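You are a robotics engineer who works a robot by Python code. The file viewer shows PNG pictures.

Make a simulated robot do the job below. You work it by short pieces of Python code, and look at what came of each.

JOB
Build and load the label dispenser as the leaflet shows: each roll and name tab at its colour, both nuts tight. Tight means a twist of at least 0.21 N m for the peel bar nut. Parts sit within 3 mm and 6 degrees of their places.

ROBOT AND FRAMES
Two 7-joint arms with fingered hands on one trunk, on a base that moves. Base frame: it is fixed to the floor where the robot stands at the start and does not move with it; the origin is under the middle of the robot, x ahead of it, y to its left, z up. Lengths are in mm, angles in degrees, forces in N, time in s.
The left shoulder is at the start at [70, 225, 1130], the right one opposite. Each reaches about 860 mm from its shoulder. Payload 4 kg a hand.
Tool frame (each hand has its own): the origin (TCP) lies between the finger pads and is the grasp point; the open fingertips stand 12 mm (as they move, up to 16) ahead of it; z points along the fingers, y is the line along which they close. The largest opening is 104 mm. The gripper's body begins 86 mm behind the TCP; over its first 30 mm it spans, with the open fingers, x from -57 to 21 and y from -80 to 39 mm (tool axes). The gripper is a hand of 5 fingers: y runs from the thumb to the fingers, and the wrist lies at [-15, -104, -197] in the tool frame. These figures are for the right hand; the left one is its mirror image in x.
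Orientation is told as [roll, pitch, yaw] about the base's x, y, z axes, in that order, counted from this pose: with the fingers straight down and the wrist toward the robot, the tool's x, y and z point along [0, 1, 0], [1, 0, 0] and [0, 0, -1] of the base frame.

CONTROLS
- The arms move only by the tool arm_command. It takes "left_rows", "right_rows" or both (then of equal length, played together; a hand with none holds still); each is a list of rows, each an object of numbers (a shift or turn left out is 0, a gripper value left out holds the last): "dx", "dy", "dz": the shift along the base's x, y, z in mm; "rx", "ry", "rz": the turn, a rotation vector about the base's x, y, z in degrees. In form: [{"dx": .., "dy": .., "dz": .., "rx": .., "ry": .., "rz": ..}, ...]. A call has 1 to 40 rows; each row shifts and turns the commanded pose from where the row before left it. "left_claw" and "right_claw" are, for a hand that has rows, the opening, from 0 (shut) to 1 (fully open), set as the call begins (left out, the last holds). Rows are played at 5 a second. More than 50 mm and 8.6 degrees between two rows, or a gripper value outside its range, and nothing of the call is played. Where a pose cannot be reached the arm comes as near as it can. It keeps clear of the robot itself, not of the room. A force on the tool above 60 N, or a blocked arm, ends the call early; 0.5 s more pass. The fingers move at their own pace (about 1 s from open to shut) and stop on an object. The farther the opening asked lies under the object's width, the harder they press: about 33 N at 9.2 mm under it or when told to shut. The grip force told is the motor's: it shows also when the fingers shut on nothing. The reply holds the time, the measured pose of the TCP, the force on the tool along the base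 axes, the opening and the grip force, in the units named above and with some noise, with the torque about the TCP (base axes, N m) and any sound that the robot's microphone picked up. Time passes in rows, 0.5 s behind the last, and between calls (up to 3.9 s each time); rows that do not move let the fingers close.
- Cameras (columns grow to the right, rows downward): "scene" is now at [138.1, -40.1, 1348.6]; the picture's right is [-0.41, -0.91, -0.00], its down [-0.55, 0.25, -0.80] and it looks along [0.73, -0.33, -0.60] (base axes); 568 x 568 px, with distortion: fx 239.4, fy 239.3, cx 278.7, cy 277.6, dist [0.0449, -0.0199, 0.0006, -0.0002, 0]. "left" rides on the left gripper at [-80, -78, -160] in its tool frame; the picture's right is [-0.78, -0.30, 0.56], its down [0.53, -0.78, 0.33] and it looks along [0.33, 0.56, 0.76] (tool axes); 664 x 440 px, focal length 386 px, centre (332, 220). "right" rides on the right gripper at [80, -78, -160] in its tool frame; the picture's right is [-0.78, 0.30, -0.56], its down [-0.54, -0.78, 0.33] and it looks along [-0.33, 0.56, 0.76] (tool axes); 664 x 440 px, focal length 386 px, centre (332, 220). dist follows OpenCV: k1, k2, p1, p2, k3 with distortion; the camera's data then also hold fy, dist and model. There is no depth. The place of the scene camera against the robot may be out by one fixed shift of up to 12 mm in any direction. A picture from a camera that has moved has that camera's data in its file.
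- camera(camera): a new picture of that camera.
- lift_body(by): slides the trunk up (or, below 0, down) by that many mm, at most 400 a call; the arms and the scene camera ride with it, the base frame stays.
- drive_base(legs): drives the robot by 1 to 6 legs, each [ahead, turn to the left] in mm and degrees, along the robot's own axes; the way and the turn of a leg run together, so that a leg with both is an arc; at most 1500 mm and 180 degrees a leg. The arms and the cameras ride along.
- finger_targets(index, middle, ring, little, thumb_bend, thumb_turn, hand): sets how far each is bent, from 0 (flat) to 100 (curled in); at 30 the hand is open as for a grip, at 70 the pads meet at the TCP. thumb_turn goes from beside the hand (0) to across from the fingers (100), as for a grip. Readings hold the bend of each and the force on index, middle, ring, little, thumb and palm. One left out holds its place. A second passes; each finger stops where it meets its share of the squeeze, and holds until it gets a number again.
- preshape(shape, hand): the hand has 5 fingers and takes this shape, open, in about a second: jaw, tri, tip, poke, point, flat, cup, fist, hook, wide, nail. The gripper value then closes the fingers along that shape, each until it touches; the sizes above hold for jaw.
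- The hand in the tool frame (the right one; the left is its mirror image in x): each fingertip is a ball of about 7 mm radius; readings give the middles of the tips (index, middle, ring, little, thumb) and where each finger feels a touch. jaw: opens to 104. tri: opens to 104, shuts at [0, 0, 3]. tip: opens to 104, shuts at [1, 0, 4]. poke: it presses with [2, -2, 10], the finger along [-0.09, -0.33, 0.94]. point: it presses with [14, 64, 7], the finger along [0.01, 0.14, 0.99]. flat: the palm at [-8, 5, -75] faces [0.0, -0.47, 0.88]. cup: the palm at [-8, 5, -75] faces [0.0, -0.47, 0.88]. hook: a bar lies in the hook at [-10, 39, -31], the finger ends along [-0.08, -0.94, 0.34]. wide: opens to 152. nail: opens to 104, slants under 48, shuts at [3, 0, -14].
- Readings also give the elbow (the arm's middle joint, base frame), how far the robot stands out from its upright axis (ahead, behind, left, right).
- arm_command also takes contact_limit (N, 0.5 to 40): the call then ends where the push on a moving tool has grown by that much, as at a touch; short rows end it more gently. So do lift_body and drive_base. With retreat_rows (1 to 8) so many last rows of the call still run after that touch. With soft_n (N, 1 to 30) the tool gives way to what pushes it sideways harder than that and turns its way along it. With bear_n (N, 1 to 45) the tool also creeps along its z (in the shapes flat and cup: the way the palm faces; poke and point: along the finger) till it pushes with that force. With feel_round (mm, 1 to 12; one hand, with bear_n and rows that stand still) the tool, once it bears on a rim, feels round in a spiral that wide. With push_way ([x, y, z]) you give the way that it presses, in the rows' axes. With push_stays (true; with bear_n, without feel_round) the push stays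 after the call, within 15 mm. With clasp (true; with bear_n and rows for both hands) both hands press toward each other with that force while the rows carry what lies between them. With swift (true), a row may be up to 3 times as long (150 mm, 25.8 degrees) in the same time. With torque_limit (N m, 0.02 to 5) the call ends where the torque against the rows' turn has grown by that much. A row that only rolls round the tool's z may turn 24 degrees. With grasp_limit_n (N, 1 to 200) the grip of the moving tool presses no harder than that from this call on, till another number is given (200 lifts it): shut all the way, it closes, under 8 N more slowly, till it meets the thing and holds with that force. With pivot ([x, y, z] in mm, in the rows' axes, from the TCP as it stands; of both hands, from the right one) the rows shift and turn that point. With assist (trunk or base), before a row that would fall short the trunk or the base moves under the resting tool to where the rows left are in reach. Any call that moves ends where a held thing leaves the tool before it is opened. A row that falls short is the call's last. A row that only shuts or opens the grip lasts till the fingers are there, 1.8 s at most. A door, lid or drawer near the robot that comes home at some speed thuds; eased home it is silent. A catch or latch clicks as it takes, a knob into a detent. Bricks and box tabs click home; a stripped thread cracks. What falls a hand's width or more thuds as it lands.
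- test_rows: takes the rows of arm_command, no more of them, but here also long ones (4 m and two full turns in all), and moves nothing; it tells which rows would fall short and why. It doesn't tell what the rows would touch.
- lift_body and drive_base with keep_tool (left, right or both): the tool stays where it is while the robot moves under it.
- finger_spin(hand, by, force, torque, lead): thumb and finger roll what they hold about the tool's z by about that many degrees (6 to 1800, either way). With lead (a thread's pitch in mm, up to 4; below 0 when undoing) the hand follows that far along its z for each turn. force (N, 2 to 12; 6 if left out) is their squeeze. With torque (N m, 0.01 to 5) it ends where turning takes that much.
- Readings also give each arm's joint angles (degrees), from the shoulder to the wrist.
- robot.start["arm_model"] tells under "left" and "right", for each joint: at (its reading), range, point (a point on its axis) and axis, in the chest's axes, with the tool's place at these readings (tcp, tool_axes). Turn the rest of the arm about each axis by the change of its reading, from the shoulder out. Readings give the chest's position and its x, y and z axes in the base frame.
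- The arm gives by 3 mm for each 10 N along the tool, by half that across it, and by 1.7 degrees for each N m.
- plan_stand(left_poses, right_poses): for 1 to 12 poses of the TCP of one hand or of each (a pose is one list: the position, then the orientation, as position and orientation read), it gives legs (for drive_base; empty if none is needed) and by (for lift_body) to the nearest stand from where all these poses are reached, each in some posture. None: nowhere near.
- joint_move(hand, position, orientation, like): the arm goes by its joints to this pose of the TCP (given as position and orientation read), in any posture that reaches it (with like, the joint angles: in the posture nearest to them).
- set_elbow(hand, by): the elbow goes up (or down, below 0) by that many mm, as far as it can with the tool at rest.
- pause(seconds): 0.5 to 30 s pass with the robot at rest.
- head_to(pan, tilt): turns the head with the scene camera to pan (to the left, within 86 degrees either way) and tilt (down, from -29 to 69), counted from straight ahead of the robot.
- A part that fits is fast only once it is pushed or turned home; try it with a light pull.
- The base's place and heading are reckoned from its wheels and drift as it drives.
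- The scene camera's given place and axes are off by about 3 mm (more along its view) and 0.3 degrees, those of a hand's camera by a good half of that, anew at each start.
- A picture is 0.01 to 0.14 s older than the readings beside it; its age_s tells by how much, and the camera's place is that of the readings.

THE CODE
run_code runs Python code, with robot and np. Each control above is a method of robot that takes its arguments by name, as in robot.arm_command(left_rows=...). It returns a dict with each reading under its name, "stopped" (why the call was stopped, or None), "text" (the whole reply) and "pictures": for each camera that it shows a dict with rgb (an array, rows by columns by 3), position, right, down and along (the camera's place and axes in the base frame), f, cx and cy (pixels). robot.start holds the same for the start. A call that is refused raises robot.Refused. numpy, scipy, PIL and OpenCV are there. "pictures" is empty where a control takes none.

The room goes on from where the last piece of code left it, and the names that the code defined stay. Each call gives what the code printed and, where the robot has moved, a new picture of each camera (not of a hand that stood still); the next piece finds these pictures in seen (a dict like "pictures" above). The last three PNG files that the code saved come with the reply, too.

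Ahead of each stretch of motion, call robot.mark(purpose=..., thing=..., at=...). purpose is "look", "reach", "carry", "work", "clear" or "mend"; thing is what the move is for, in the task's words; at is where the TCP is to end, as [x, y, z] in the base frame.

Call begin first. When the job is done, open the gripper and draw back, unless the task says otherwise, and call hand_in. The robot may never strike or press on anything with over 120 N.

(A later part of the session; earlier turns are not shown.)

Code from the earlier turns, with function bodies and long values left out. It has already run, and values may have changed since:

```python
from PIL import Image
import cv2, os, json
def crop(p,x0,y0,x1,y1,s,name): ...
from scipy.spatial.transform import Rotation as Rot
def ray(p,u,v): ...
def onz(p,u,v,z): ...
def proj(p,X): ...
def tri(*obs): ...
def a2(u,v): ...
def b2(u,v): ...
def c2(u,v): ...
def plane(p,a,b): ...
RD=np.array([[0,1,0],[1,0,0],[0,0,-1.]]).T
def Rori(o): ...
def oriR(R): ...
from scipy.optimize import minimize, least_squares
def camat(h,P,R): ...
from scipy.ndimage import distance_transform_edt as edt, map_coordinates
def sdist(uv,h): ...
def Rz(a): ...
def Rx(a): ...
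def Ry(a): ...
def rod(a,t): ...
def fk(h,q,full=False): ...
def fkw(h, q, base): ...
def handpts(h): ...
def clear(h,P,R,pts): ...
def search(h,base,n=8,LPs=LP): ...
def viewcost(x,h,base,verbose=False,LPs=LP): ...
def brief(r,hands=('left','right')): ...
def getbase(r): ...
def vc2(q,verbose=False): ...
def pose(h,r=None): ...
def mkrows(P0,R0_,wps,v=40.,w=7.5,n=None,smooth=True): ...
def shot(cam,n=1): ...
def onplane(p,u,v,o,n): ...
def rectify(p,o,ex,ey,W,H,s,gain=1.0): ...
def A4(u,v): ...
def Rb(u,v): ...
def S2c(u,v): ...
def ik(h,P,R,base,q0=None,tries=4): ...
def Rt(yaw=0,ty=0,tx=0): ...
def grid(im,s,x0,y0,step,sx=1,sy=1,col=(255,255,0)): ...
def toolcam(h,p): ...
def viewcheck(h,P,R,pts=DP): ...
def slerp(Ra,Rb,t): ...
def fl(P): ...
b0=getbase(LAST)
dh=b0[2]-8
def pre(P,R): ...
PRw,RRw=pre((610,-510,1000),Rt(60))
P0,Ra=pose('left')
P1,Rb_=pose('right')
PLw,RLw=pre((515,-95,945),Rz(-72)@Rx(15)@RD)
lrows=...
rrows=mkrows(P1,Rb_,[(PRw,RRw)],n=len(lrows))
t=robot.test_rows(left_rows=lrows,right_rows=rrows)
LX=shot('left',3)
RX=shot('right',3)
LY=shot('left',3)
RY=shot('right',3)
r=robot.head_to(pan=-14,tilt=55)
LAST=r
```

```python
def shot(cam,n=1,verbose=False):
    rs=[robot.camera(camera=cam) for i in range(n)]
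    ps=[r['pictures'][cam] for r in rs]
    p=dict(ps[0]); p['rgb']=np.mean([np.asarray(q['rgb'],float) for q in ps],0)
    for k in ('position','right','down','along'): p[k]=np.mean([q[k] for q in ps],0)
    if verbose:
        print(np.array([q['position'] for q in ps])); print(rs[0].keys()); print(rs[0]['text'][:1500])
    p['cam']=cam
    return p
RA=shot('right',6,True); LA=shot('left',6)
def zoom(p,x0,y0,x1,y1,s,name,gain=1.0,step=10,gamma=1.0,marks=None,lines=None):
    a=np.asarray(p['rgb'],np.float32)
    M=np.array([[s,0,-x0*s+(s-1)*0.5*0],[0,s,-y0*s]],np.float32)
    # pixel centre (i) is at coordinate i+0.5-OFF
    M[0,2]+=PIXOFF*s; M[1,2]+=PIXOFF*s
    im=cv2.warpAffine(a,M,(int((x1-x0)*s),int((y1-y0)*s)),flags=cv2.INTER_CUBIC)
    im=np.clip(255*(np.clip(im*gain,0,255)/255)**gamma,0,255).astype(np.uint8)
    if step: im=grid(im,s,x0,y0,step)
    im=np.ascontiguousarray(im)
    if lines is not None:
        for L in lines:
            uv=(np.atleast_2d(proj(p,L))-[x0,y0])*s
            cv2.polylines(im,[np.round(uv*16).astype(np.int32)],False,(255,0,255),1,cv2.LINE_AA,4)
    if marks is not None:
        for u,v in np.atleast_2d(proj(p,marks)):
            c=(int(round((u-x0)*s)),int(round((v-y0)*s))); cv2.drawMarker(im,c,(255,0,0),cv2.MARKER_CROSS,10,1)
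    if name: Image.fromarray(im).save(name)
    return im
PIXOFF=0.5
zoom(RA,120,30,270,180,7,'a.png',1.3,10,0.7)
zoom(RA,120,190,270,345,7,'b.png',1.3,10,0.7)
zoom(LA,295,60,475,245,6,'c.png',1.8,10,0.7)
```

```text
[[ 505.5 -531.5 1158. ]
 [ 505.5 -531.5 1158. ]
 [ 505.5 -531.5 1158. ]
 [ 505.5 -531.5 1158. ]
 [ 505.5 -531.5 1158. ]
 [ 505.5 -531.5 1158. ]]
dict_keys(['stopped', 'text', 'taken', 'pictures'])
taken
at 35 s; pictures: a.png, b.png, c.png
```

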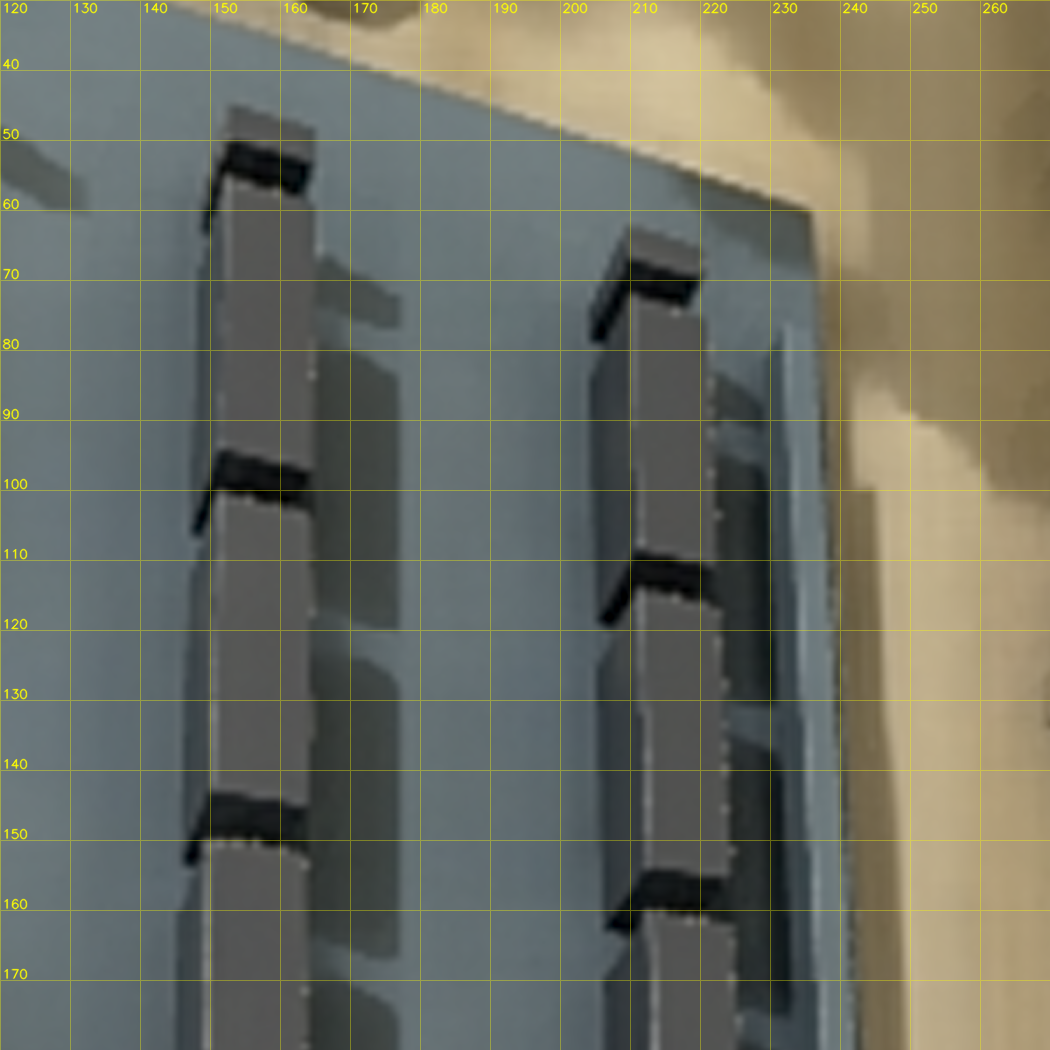

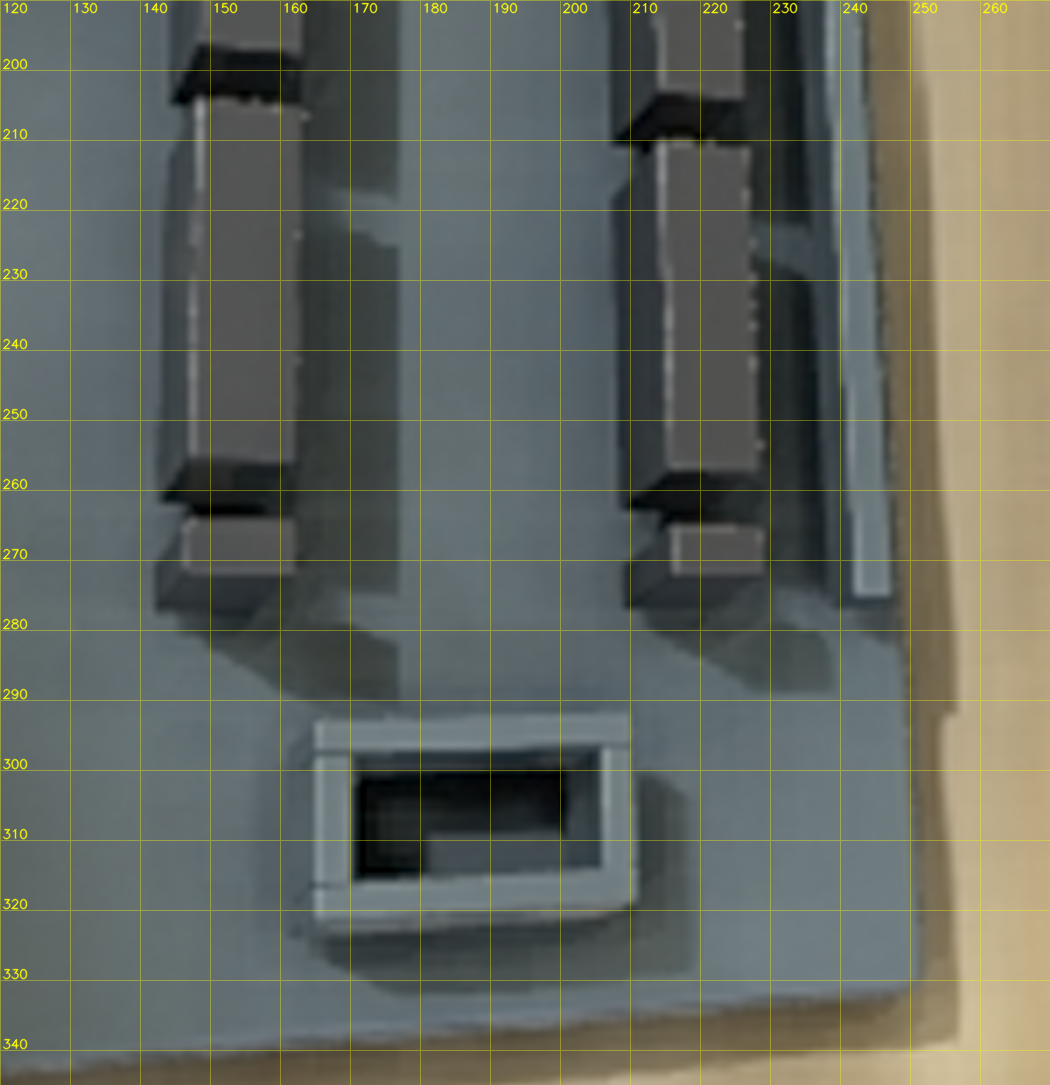

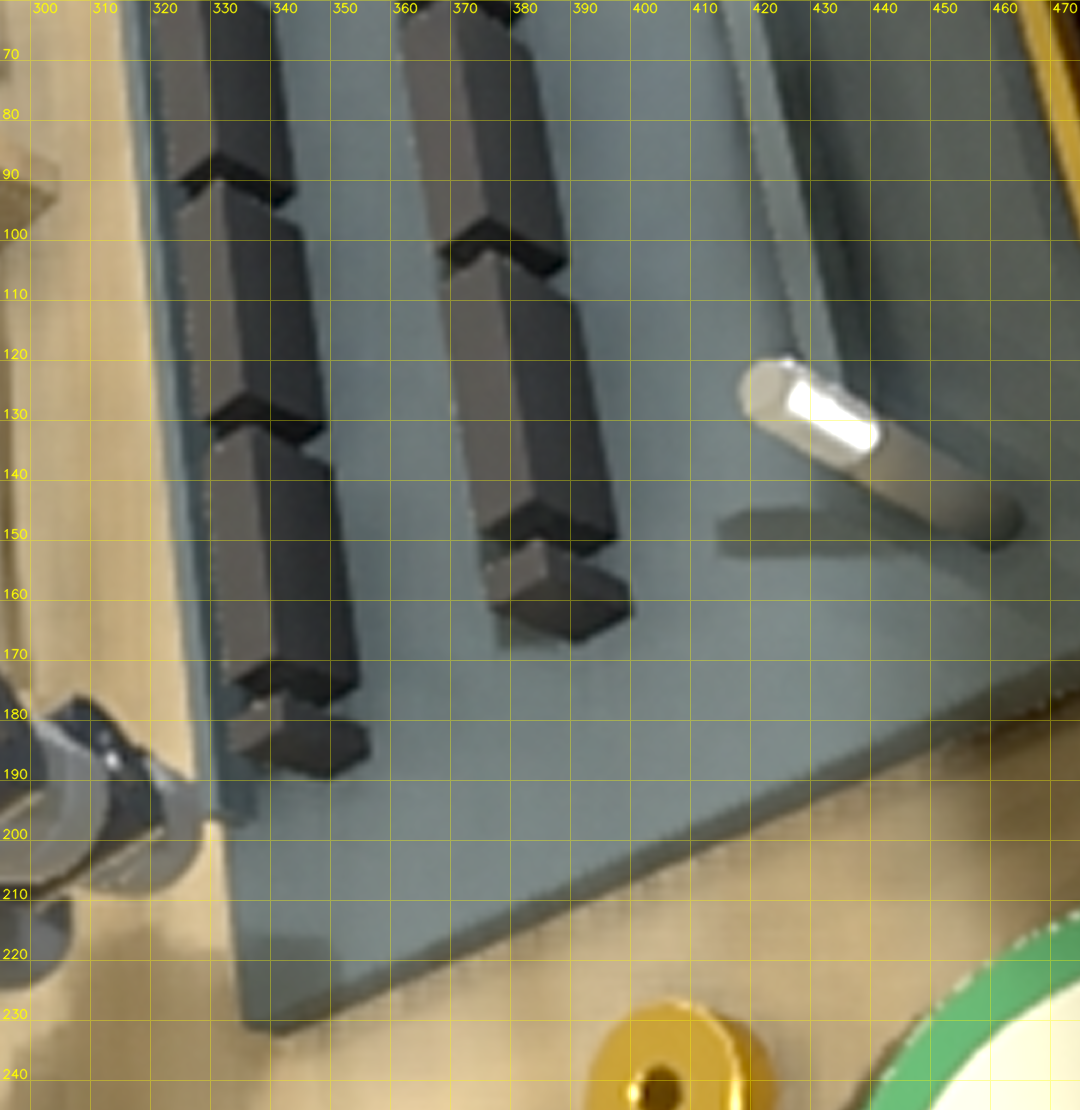

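```python
def rectify(p,o,ex,ey,W,H,s,gain=1.0,gamma=1.0):
    U,V=np.meshgrid(np.arange(int(W*s))/s,np.arange(int(H*s))/s)
    X=np.array(o)+U.reshape(-1,1)*np.array(ex)+V.reshape(-1,1)*np.array(ey)
    uv=(proj(p,X)-(0.0 if 'dist' in p else 0.5)).astype(np.float32)
    im=cv2.remap(np.asarray(p['rgb'],np.float32),uv[:,0].reshape(U.shape),uv[:,1].reshape(U.shape),cv2.INTER_CUBIC)
    return np.clip(255*(np.clip(im*gain,0,255)/255)**gamma,0,255).astype(np.uint8)
np.set_printoptions(precision=2,suppress=True,linewidth=170)
for h,p in (('right',RA),('left',LA)):
    P,R=pose(h); print(h,R.T@(p['position']-P),R.T@p['right']*100,R.T@p['along']*100, np.abs(p['rgb']-seen[h]['rgb']).mean(),seen[h]['position'],p['position'])
a=robot.camera(camera='right')['pictures']['right']; b=robot.camera(camera='right')['pictures']['right']; print(np.abs(a['rgb'].astype(float)-b['rgb']).mean())
zoom(RA,0,0,130,180,6,'a.png',1.3,10,0.7)
zoom(RA,0,180,130,420,4.5,'b.png',1.3,10,0.7)
zoom(LA,420,0,560,170,6,'c.png',1.8,10,0.7)
```

```text
right [  79.62  -77.35 -158.58] [-77.51  29.74 -55.75] [-33.44  55.56  76.12] 6.237455884142631 [ 505.5 -531.5 1158. ] [ 505.5 -531.5 1158. ]
left [ -78.26  -76.65 -160.04] [-77.76 -29.53  55.51] [33.39 55.42 76.26] 3.0010127631739074 [ 373.9  -55.2 1076.4] [ 373.9  -55.2 1076.4]
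1.0882324753559693
at 35 s; pictures: a.png, b.png, c.png
```

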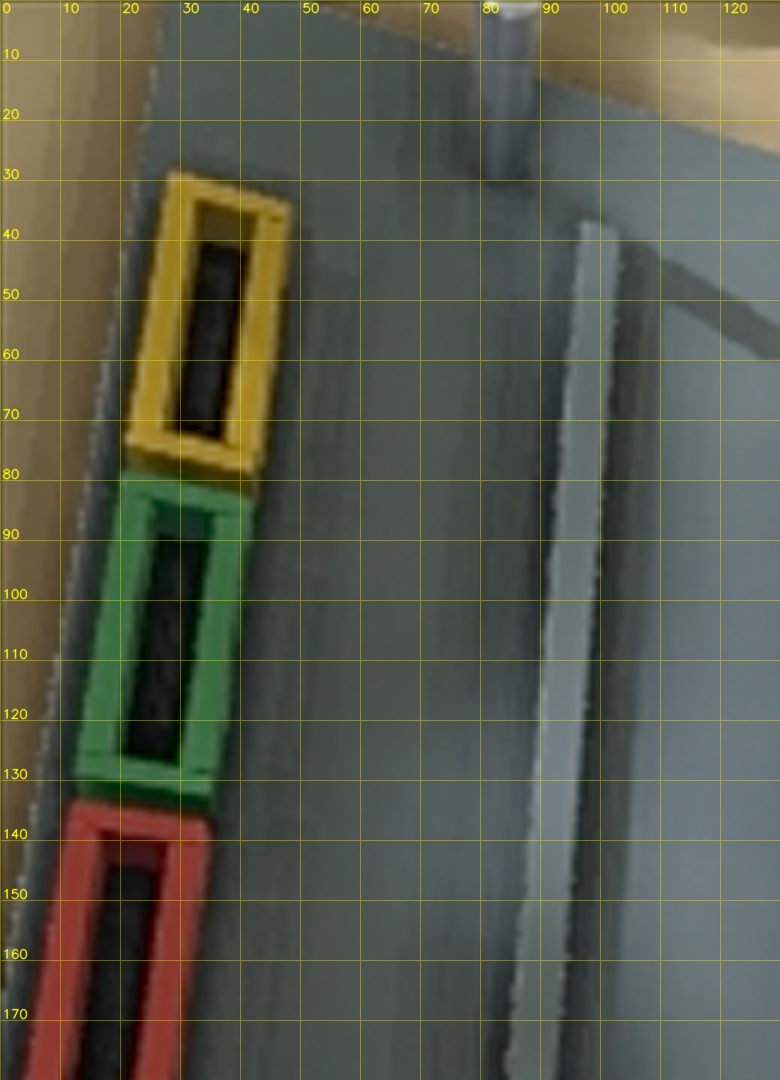

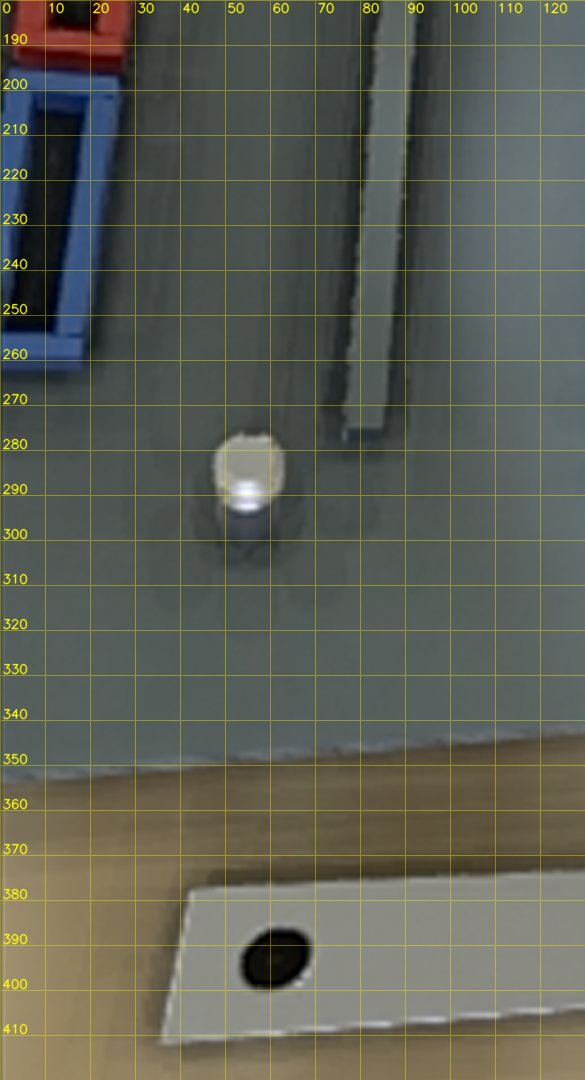

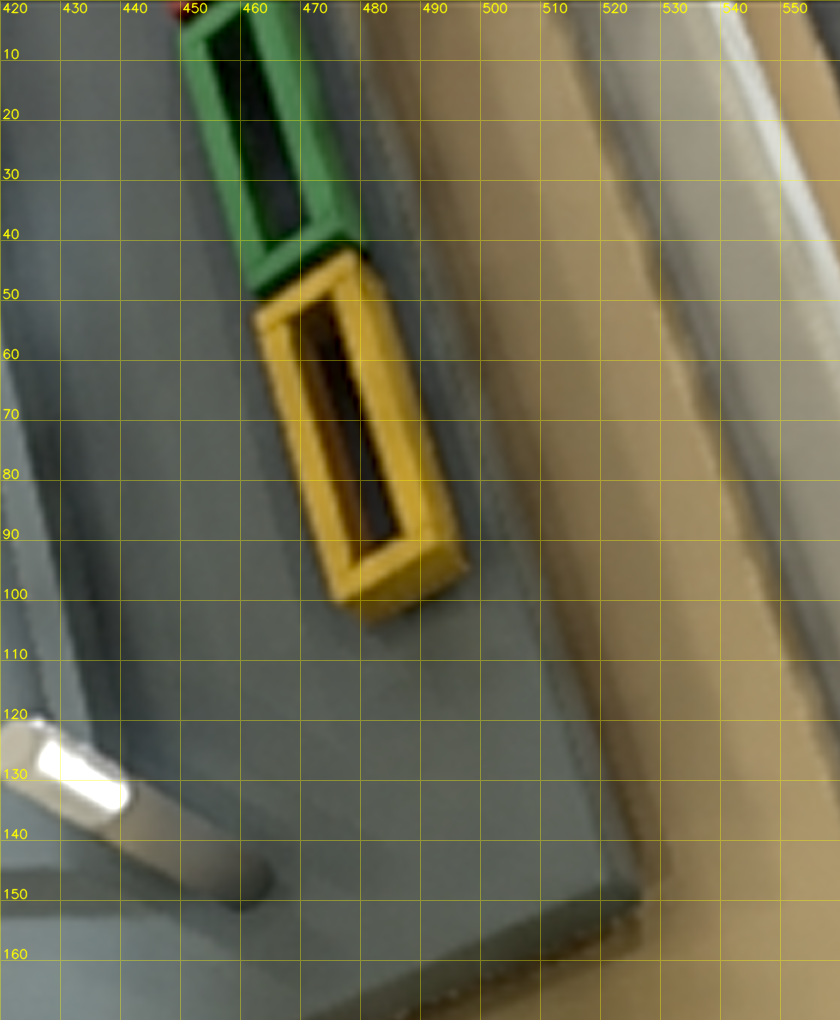

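```python
cor={'frail endFL':((386.7,156.2),(152.8,45)),'frail endBL':((376.7,160.5),(165,48.3)),'fb1 FL':((384.3,143.2),(152.3,55.7)),'fb1 FR':((377.7,101.3),(151,94)),
'brail endFL':((342.3,182),(209.7,62.2)),'bb1 FL':((340.5,169.8),(210.3,72.5)),'base BL':((335.3,230.7),(235.8,59.7)),
'yFL':((492.7,91),(28.3,28.2)),'yBL':((475.5,100),(48.8,34)),'yFR':((479,41.5),(20.7,74)),'yBR':((462.3,52.5),(42.8,79))}
for k,(l,rr) in cor.items(): print(k,*tri((LA,*l),(RA,*rr)))
def topview(p,x0,x1,y0,y1,z,s,name,gain=1.3,gamma=0.7,step=10):
    # picture: y grows to the left, x grows upward
    im=rectify(p,[x1,y1,z],[0,-1,0],[-1,0,0],y1-y0,x1-x0,s,gain,gamma)
    if step: im=grid(im,s,y1,x1,step,-1,-1)
    if name: Image.fromarray(im).save(name)
    return im
topview(RA,450,690,-520,-160,812,4,'a.png'); topview(LA,450,690,-520,-160,812,4,'b.png',1.8); topview(RY,450,690,-520,-160,812,4,'c.png')
```

```text
frail endFL [ 555.41 -225.39  825.91] [0.4, 0.4]
frail endBL [ 566.39 -225.82  827.02] [0.5, 0.5]
fb1 FL [ 555.45 -238.82  826.28] [0.3, 0.3]
fb1 FR [ 555.43 -284.25  827.08] [0.5, 0.5]
brail endFL [ 612.1  -223.99  826.02] [0.3, 0.3]
bb1 FL [ 612.45 -237.67  826.41] [0.3, 0.3]
base BL [ 650.15 -188.29  804.63] [0.2, 0.2]
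yFL [ 458.75 -238.56  814.1 ] [0.7, 0.7]
yBL [ 472.86 -238.87  814.47] [1.0, 1.0]
yFR [ 458.85 -286.87  814.2 ] [1.0, 1.0]
yBR [ 473.53 -286.88  814.47] [0.9, 0.9]
at 35 s; pictures: a.png, b.png, c.png
```

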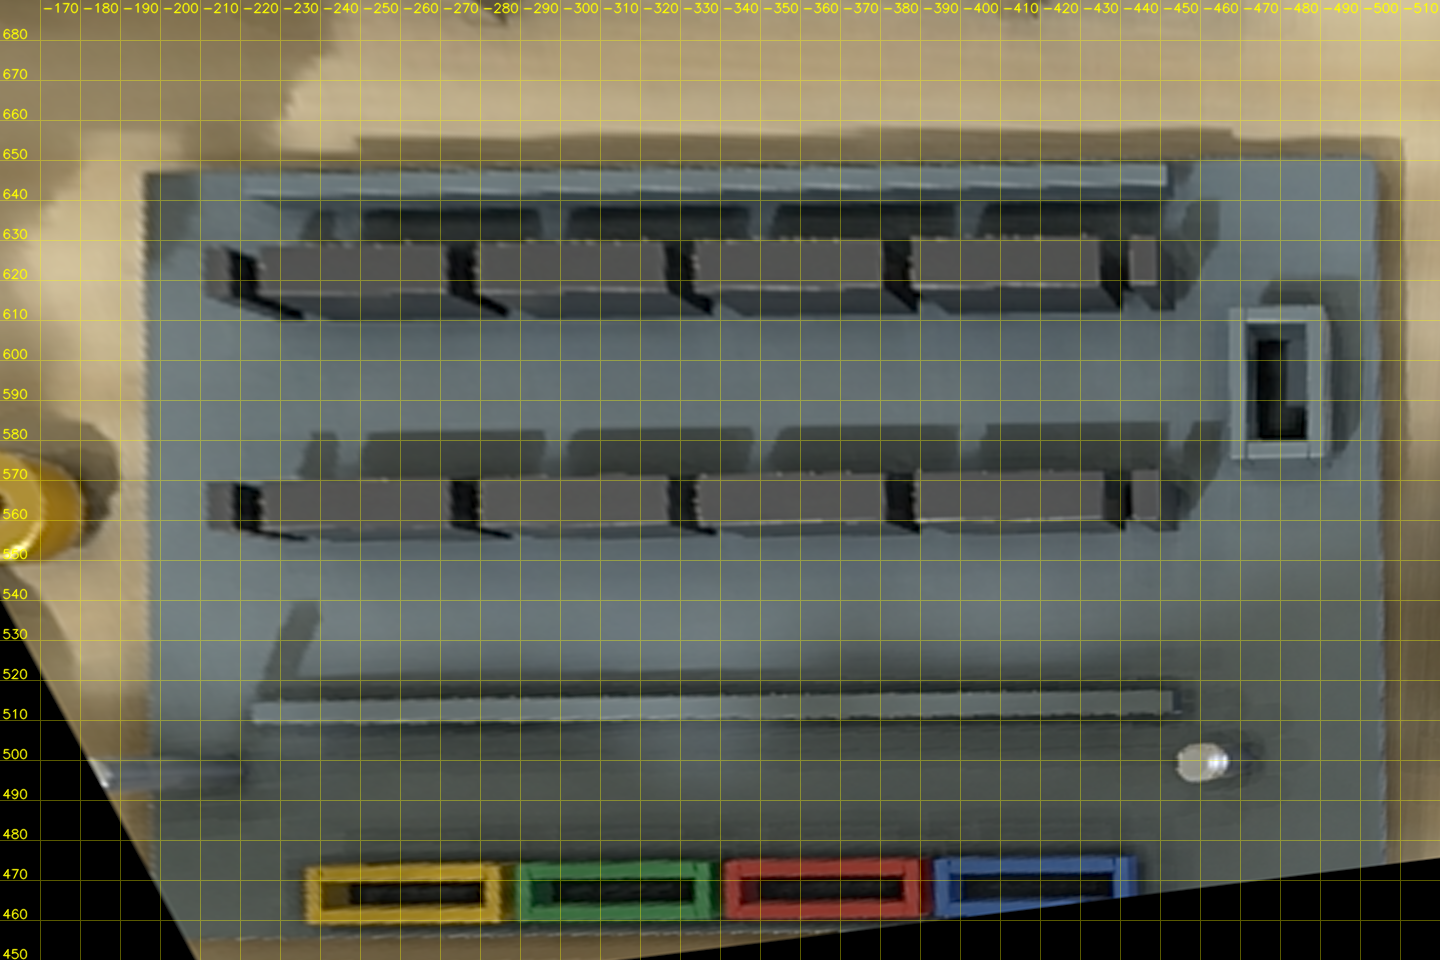

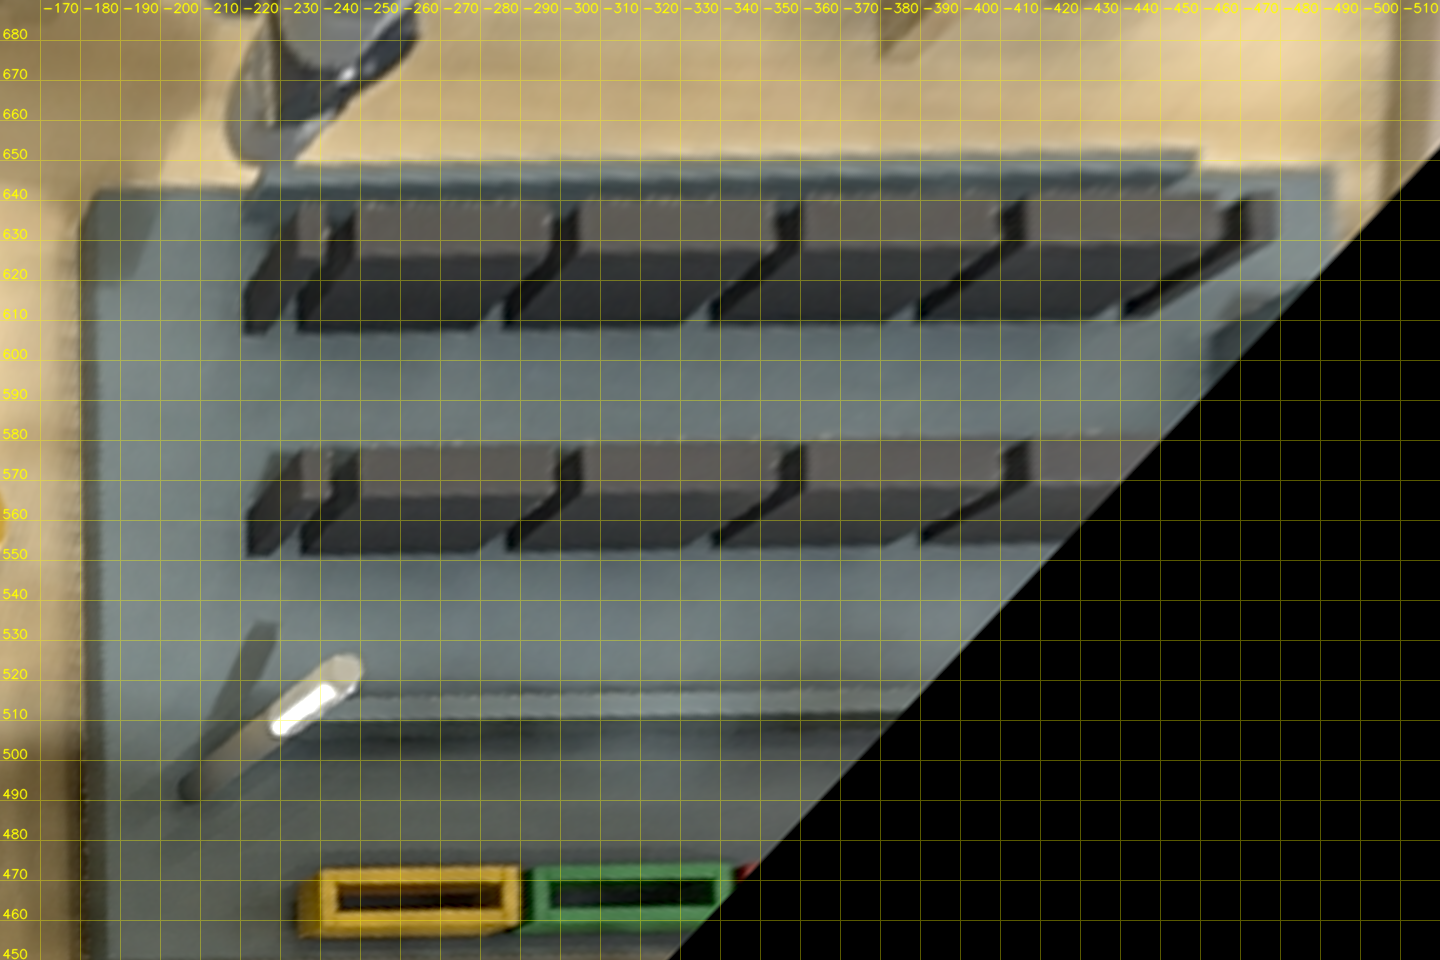

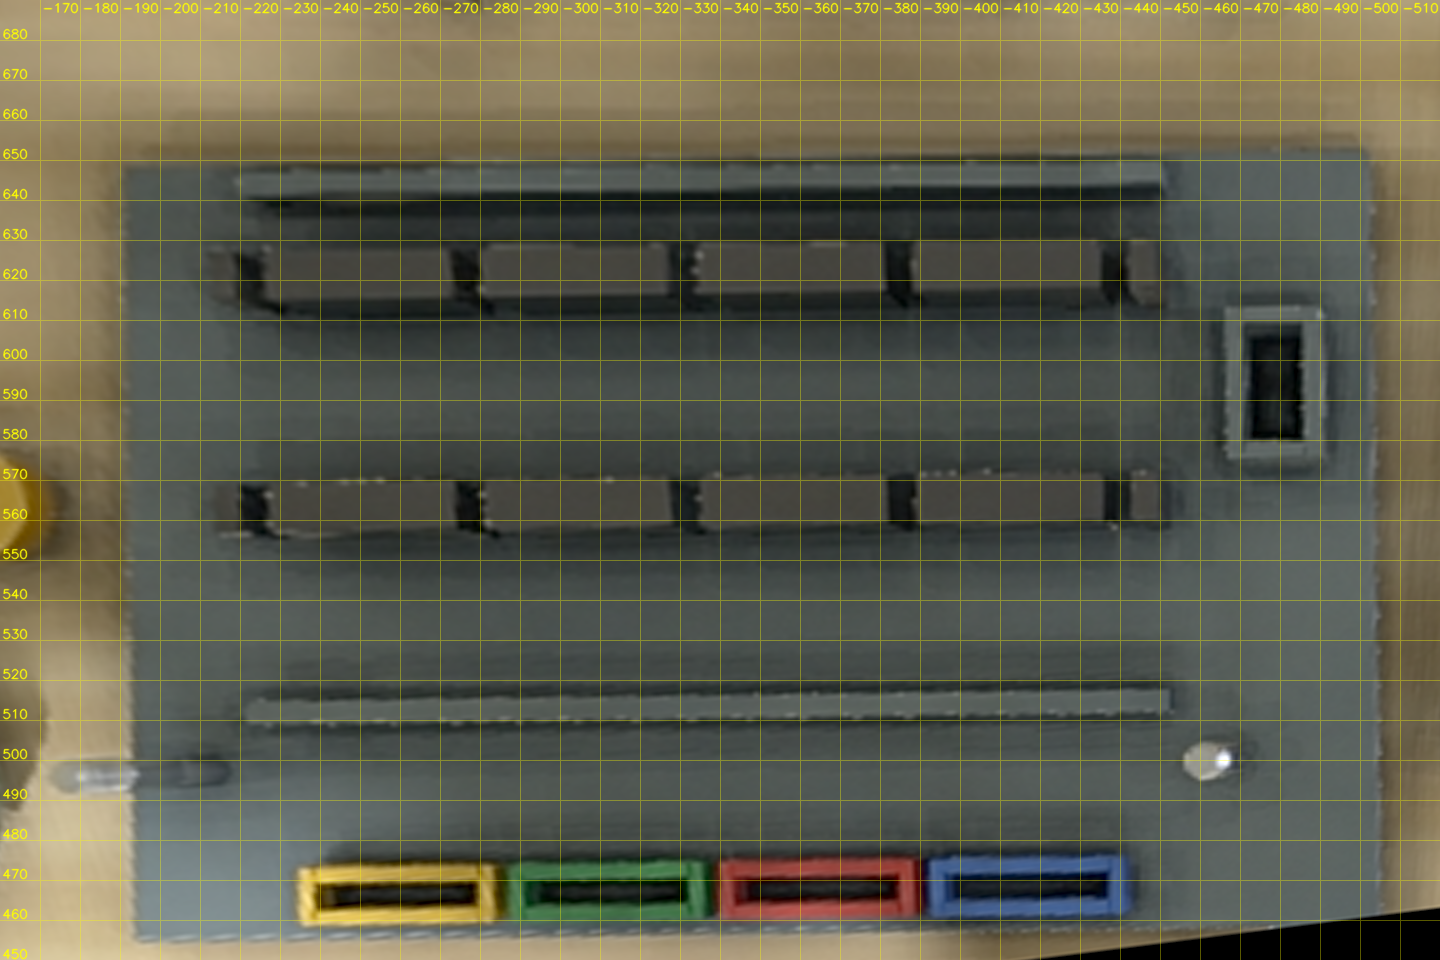

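```python
from scipy.ndimage import gaussian_filter
DM=dict(x=590.,y=-339.,z=804.5,yaw=0.7, pitch=52.,gap=7.,rx=28.5,rw=11.5,rh=22.,endw=6.5,
        f0=-81.,f1=-76.,b0=50.,b1=55.,rl=116.,rdh=8.,bx0=-135.,bx1=61.,by0=-166.,by1=150.,
        tx=-122.5,tw=15.,tl=49.,th=10.,tiw=6.5,til=41.5, sx=3.,sy=-140.,sw=37.,sl=24.,sh=14.,siw=28.,sil=15.)
def dboxes(m):
    B=[];E=[]
    def rect(x0,x1,y0,y1,z):
        c=[(x0,y0,z),(x1,y0,z),(x1,y1,z),(x0,y1,z)]
        for i in range(4): E.append((c[i],c[(i+1)%4]))
    def box(x0,x1,y0,y1,z1,z0=0):
        B.append((x0,x1,y0,y1,z0,z1)); rect(x0,x1,y0,y1,z1)
    p,g=m['pitch'],m['gap']
    for s in (-1,1):
        x0,x1=s*m['rx']-m['rw']/2,s*m['rx']+m['rw']/2
        for i in range(4): box(x0,x1,(i-2)*p+g/2,(i-1)*p-g/2,m['rh'])
        box(x0,x1,2*p+g/2,2*p+g/2+m['endw'],m['rh']); box(x0,x1,-2*p-g/2-m['endw'],-2*p-g/2,m['rh'])
    box(m['f0'],m['f1'],-m['rl'],m['rl'],m['rdh']); box(m['b0'],m['b1'],-m['rl'],m['rl'],m['rdh'])
    box(m['bx0'],m['bx1'],m['by0'],m['by1'],0,-8)
    for i in range(4):
        y=(i-1.5)*p; box(m['tx']-m['tw']/2,m['tx']+m['tw']/2,y-m['tl']/2,y+m['tl']/2,m['th'])
        rect(m['tx']-m['tiw']/2,m['tx']+m['tiw']/2,y-m['til']/2,y+m['til']/2,m['th'])
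    box(m['sx']-m['sw']/2,m['sx']+m['sw']/2,m['sy']-m['sl']/2,m['sy']+m['sl']/2,m['sh'])
    rect(m['sx']-m['siw']/2,m['sx']+m['siw']/2,m['sy']-m['sil']/2,m['sy']+m['sil']/2,m['sh'])
    return np.array(B),np.array(E,float)
def D2W(X,m=None):
    m=m or DM; return np.array(X,float)@Rz(m['yaw']).T+[m['x'],m['y'],m['z']]
def W2D(X,m=None):
    m=m or DM; return (np.array(X,float)-[m['x'],m['y'],m['z']])@Rz(m['yaw'])
CORR={'left':np.zeros(6),'right':np.zeros(6)}
def cc(p,corr=None):
    h=p['cam']; c=CORR[h] if corr is None else corr
    A=np.array([p['right'],p['down'],p['along']]).T
    u,_,vt=np.linalg.svd(A); A=u@vt
    A2=A@Rot.from_rotvec(c[3:],degrees=True).as_matrix()
    q=dict(p); q.update(position=p['position']+A@c[:3],right=A2[:,0],down=A2[:,1],along=A2[:,2]); return q
def hidden(o,X,B):
    d=o-X; hid=np.zeros(len(X),bool)
    for b in B:
        lo=b[[0,2,4]]+0.15; hi=b[[1,3,5]]-0.15
        with np.errstate(all='ignore'):
            t1=(lo-X)/d; t2=(hi-X)/d
        tn=np.minimum(t1,t2).max(1); tf=np.maximum(t1,t2).min(1)
        hid|=(tf>np.maximum(tn,0))&(tn<1)
    return hid
def prep(p):
    if 'lg' not in p:
        p['lg']=np.stack([gaussian_filter(np.asarray(p['rgb'],float)[...,k],0.5) for k in range(3)],-1)
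    return p['lg']
def findedge(p,uv,nr,rad=3.,minc=3.):
    img=prep(p); ts=np.arange(-rad-0.5,rad+0.51,0.25); tg=np.stack([-nr[:,1],nr[:,0]],1)
    prof=0
    for a in (-1,0,1):
        U=uv[:,None,:]+ts[None,:,None]*nr[:,None,:]+a*tg[:,None,:]-0.5
        prof=prof+np.stack([map_coordinates(img[...,k],[U[...,1],U[...,0]],order=1,mode='nearest') for k in range(3)],-1)/3
    g=np.linalg.norm(prof[:,4:]-prof[:,:-4],axis=2); tt=ts[2:-2]
    gw=g*np.exp(-0.5*(tt/(rad*0.9))**2)
    k=gw.argmax(1); out=np.zeros(len(uv)); ok=np.zeros(len(uv),bool)
    for i,j in enumerate(k):
        while 0<j<len(tt)-1 and g[i,j+1]>g[i,j]: j+=1
        while 0<j<len(tt)-1 and g[i,j-1]>g[i,j]: j-=1
        if j<=0 or j>=len(tt)-1 or g[i,j]<minc: continue
        a,b=max(j-3,0),min(j+4,len(tt)); w=np.maximum(g[i,a:b]-0.6*g[i,j],0)
        out[i]=(w*tt[a:b]).sum()/w.sum(); ok[i]=True
    return out,ok
def edgesamples(E,step=4.):
    idx=[];tt=[]
    for i,(a,b) in enumerate(E):
        L=np.linalg.norm(b-a); n=max(1,int((L-2)/step))
        for t in (np.arange(n)+0.5)/n: idx.append(i); tt.append((1.5+t*(L-3))/L)
    return np.array(idx),np.array(tt)
def dobs(p,m,rad,extra=None,vis=None,corr=None):
    B,E=dboxes(m); idx,tt=edgesamples(E); X=E[idx,0]+(E[idx,1]-E[idx,0])*tt[:,None]
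    if extra is not None: B=np.vstack([B,extra])
    c=cc(p,corr); Xw=D2W(X,m); uv=proj(c,Xw)
    ok=~hidden(W2D(c['position'],m),X,B)&(sdist(uv,p['cam'])>4)&((Xw-c['position'])@c['along']>50)
    if vis is not None: ok&=vis(uv,X)
    d=E[idx,1]-E[idx,0]; d/=np.linalg.norm(d,axis=1)[:,None]
    tg=proj(c,D2W(X+d,m))-uv; tg/=np.linalg.norm(tg,axis=1)[:,None]; nr=np.stack([-tg[:,1],tg[:,0]],1)
    idx,tt,uv,nr=idx[ok],tt[ok],uv[ok],nr[ok]
    off,ok=findedge(p,uv,nr,rad)
    return idx[ok],tt[ok],(uv+nr*off[:,None])[ok],nr[ok]
def dres(p,m,ob,corr=None,E=None):
    if E is None: B,E=dboxes(m)
    idx,tt,uv,nr=ob; X=E[idx,0]+(E[idx,1]-E[idx,0])*tt[:,None]
    return ((proj(cc(p,corr),D2W(X,m))-uv)*nr).sum(1)
def fitD(pics,keys,rads=(4,3,2,2),fitcorr=True,extra=None):
    for rad in rads:
        obs=[dobs(p,DM,rad,extra=p.get('extra',extra),vis=p.get('vis')) for p in pics]
        x0=np.r_[[DM[k] for k in keys],CORR['left'],CORR['right']]; n=len(keys)
        def res(x):
            m=dict(DM); m.update(zip(keys,x[:n])); C={'left':x[n:n+6],'right':x[n+6:]}
            E=dboxes(m)[1]
            out=[dres(p,m,ob,C[p['cam']],E) for p,ob in zip(pics,obs)]
            out=[np.sign(o)*np.sqrt(0.25*np.log1p((o/0.5)**2)) for o in out]
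            sg=np.array([1.5]*3+[0.17]*3)
            pr=[C[h]/sg*1.2 if fitcorr else (C[h]-CORR[h])*1e3 for h in C]
            return np.concatenate(out+pr+[(x[:n]-x0[:n])*0.05])
        r=least_squares(res,x0,max_nfev=15)
        DM.update(zip(keys,map(float,r.x[:n]))); CORR['left']=r.x[n:n+6]; CORR['right']=r.x[n+6:]
    for p,ob in zip(pics,obs): e=dres(p,DM,ob); print(p['cam'],len(e),'median|e|',np.median(np.abs(e)).round(2))
    print({k:round(DM[k],2) for k in keys}); print(CORR)
for p,h in ((RY,'right'),(LY,'left'),(RX,'right'),(LX,'left')): p['cam']=h
PICS=[RA,LA,RY,LY]
fitD(PICS,['x','y','z','yaw'],(5,3),False)
fitD(PICS,list(DM.keys()),(3,2.5,2,1.5))
def dlines(): return list(D2W(dboxes(DM)[1]))
zoom(cc(RA),0,0,270,350,3.6,'a.png',1.3,0,0.7,lines=dlines()); zoom(cc(LA),295,0,540,245,4,'b.png',1.8,0,0.7,lines=dlines())
```

```text
right 834 median|e| 0.98
left 497 median|e| 0.91
right 915 median|e| 0.67
left 840 median|e| 1.22
{'x': 590.77, 'y': -338.41, 'z': 806.35, 'yaw': 0.7}
{'left': array([-0., -0.,  0., -0., -0.,  0.]), 'right': array([-0., -0., -0., -0., -0., -0.])}
right 862 median|e| 0.21
left 571 median|e| 0.14
right 915 median|e| 0.17
left 762 median|e| 0.12
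{'x': 591.06, 'y': -339.28, 'z': 799.85, 'yaw': 0.88, 'pitch': 52.75, 'gap': 6.81, 'rx': 28.49, 'rw': 12.24, 'rh': 23.29, 'endw': 6.74, 'f0': -81.39, 'f1': -75.76, 'b0': 51.32, 'b1': 56.63, 'rl': 115.73, 'rdh': 11.39, 'bx0': -136.72, 'bx1': 62.29, 'by0': -168.01, 'by1': 151.74, 'tx': -124.82, 'tw': 14.38, 'tl': 48.82, 'th': 10.15, 'tiw': 6.94, 'til': 41.51, 'sx': 3.02, 'sy': -143.14, 'sw': 33.62, 'sl': 23.67, 'sh': 13.23, 'siw': 33.61, 'sil': 15.3}
{'left': array([ 1.75,  2.14,  1.04,  0.03,  0.17, -0.03]), 'right': array([ 1.35,  0.87, -2.53, -0.2 , -0.1 , -0.24])}
at 35 s; pictures: a.png, b.png
```

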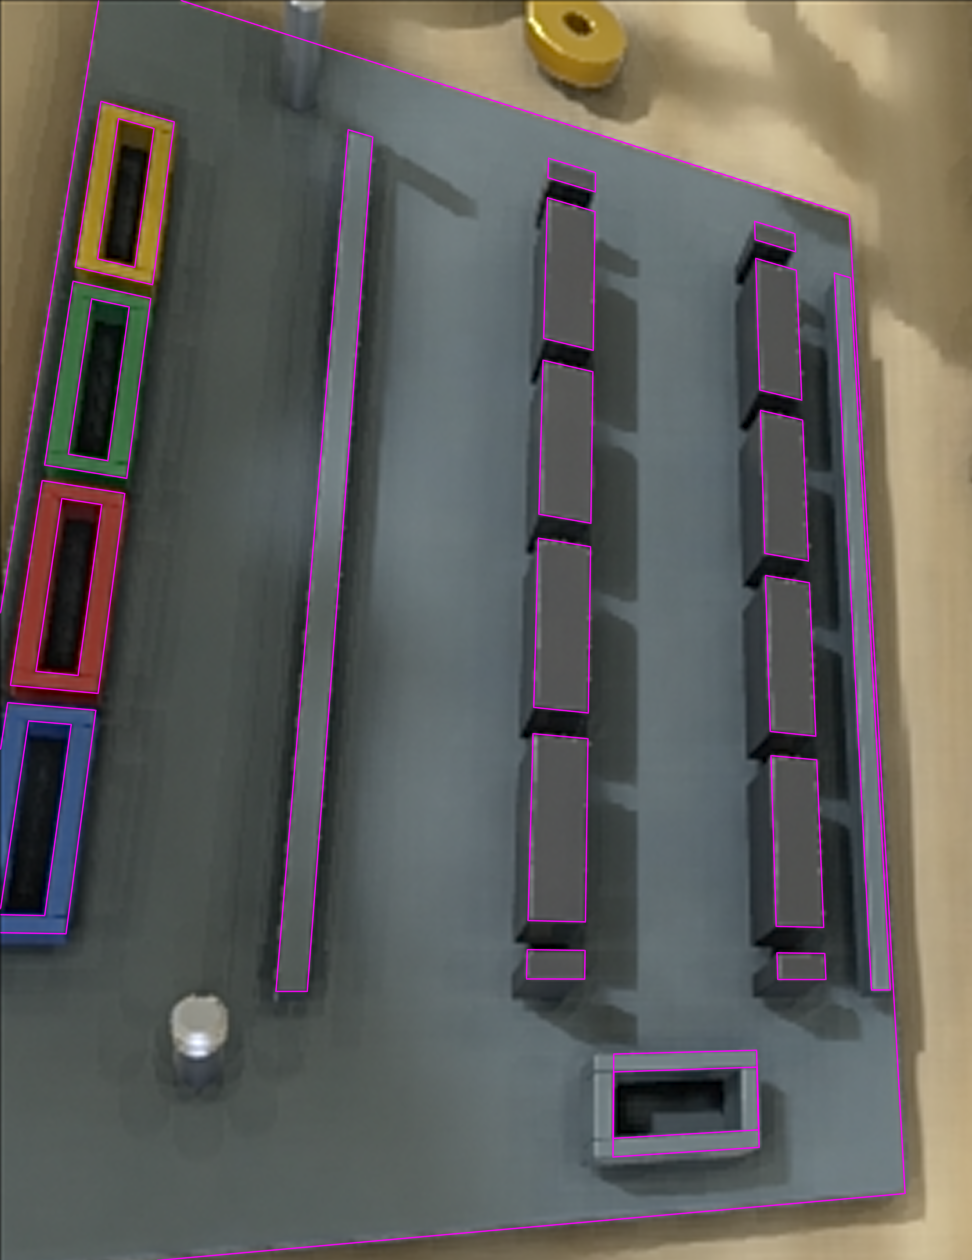

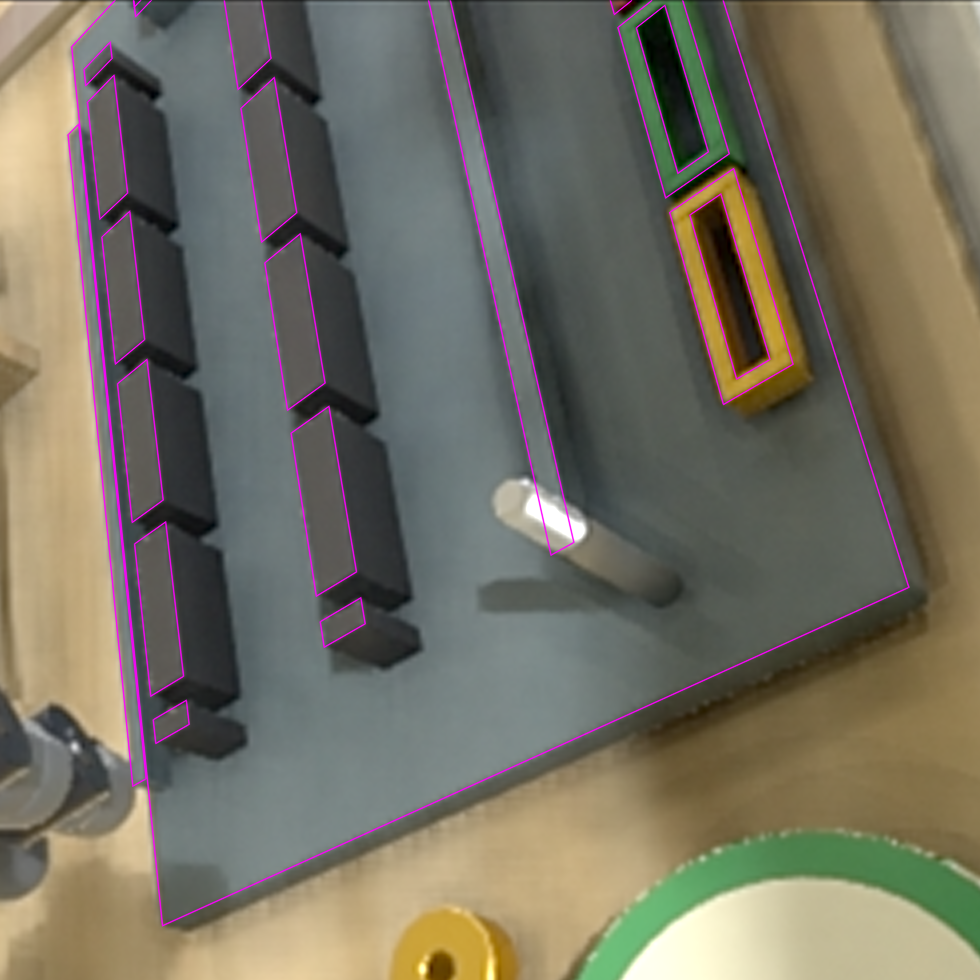

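```python
DM.update(sx=1.0,sw=37.5,siw=29.)
fitD(PICS,list(DM.keys()),(2,1.5))
zoom(cc(LA),170,45,270,160,9,'a.png',1.5,10,0.8)
Image.fromarray(np.hstack([np.asarray(LY['rgb']).astype(np.uint8),np.asarray(RY['rgb']).astype(np.uint8)])).save('b.png')
```

```text
right 860 median|e| 0.21
left 569 median|e| 0.14
right 915 median|e| 0.17
left 760 median|e| 0.12
{'x': 591.06, 'y': -339.28, 'z': 799.85, 'yaw': 0.88, 'pitch': 52.75, 'gap': 6.81, 'rx': 28.49, 'rw': 12.24, 'rh': 23.28, 'endw': 6.74, 'f0': -81.38, 'f1': -75.76, 'b0': 51.33, 'b1': 56.64, 'rl': 115.73, 'rdh': 11.37, 'bx0': -136.74, 'bx1': 62.28, 'by0': -168.01, 'by1': 151.74, 'tx': -124.82, 'tw': 14.38, 'tl': 48.81, 'th': 10.12, 'tiw': 6.94, 'til': 41.48, 'sx': 1.01, 'sy': -143.15, 'sw': 37.77, 'sl': 23.67, 'sh': 13.25, 'siw': 29.68, 'sil': 15.28}
{'left': array([ 1.74,  2.13,  1.03,  0.03,  0.17, -0.02]), 'right': array([ 1.34,  0.86, -2.51, -0.2 , -0.1 , -0.24])}
at 35 s; pictures: a.png, b.png
```

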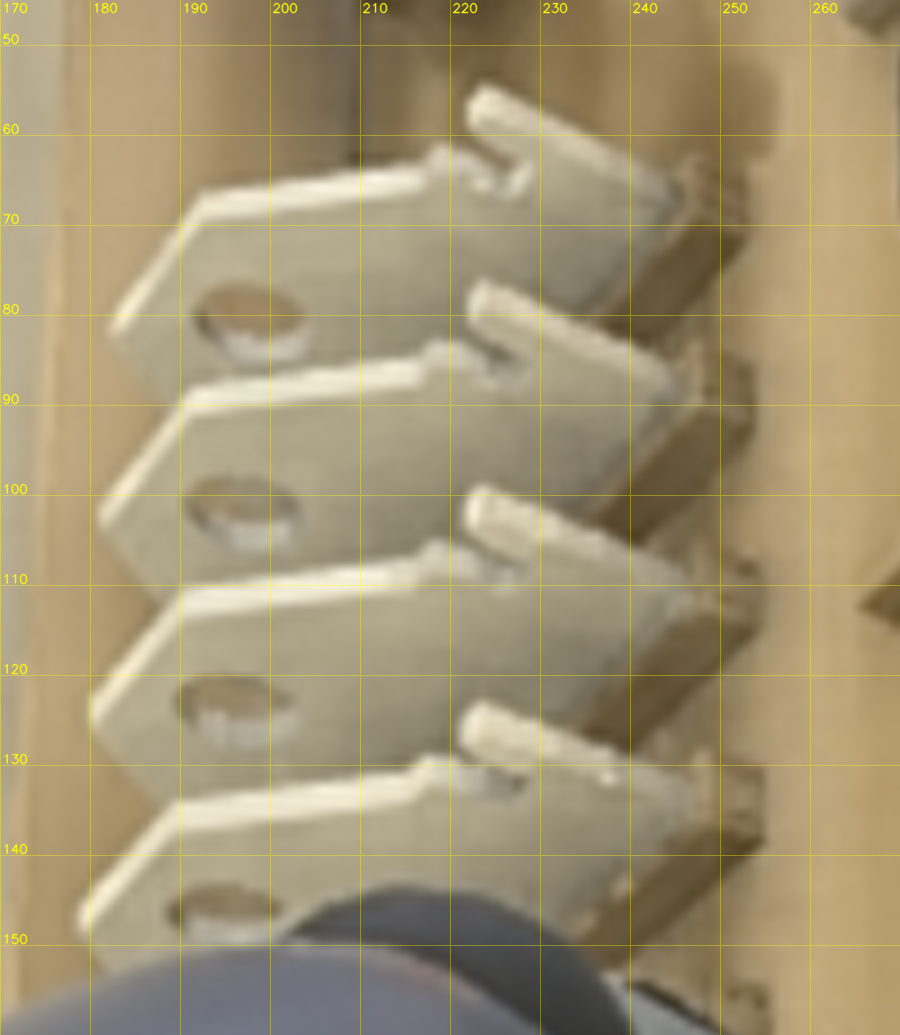

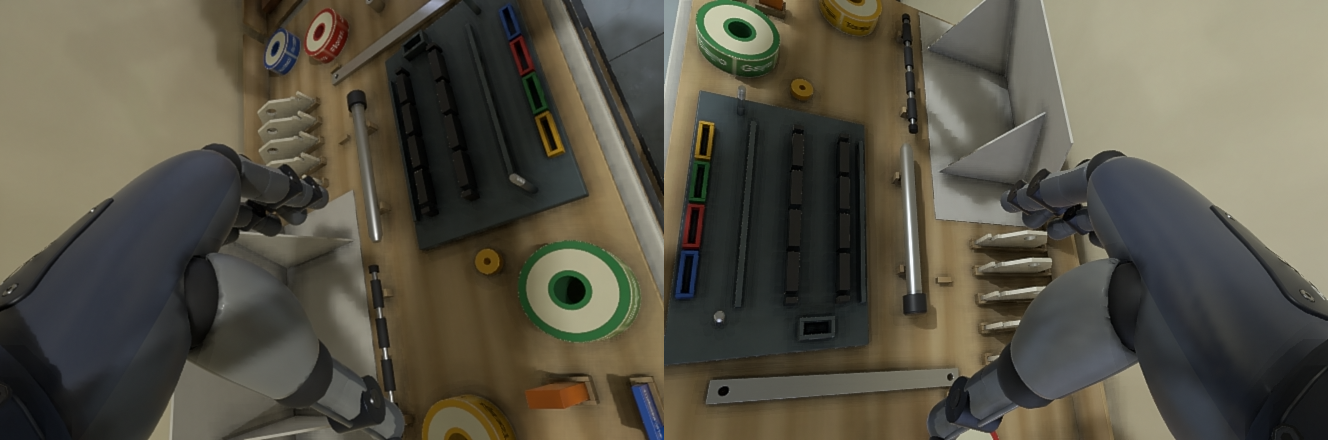

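```python
zoom(cc(RY),295,200,400,340,8,'a.png',1.2,10,0.9)
def sideview(p,y,x0,x1,z0,z1,s,name,gain=1.5,gamma=0.8,step=10):
    im=rectify(p,[x0,y,z1],[1,0,0],[0,0,-1],x1-x0,z1-z0,s,gain,gamma)
    if step: im=grid(im,s,x0,z1,step,1,-1)
    if name: Image.fromarray(im).save(name)
    return im
print(tri((cc(LA),223.5,125),(cc(RY),327,263)))
```

```text
(array([ 828.25, -404.7 ,  839.5 ]), [0.3, 0.3])
at 35 s; pictures: a.png
```

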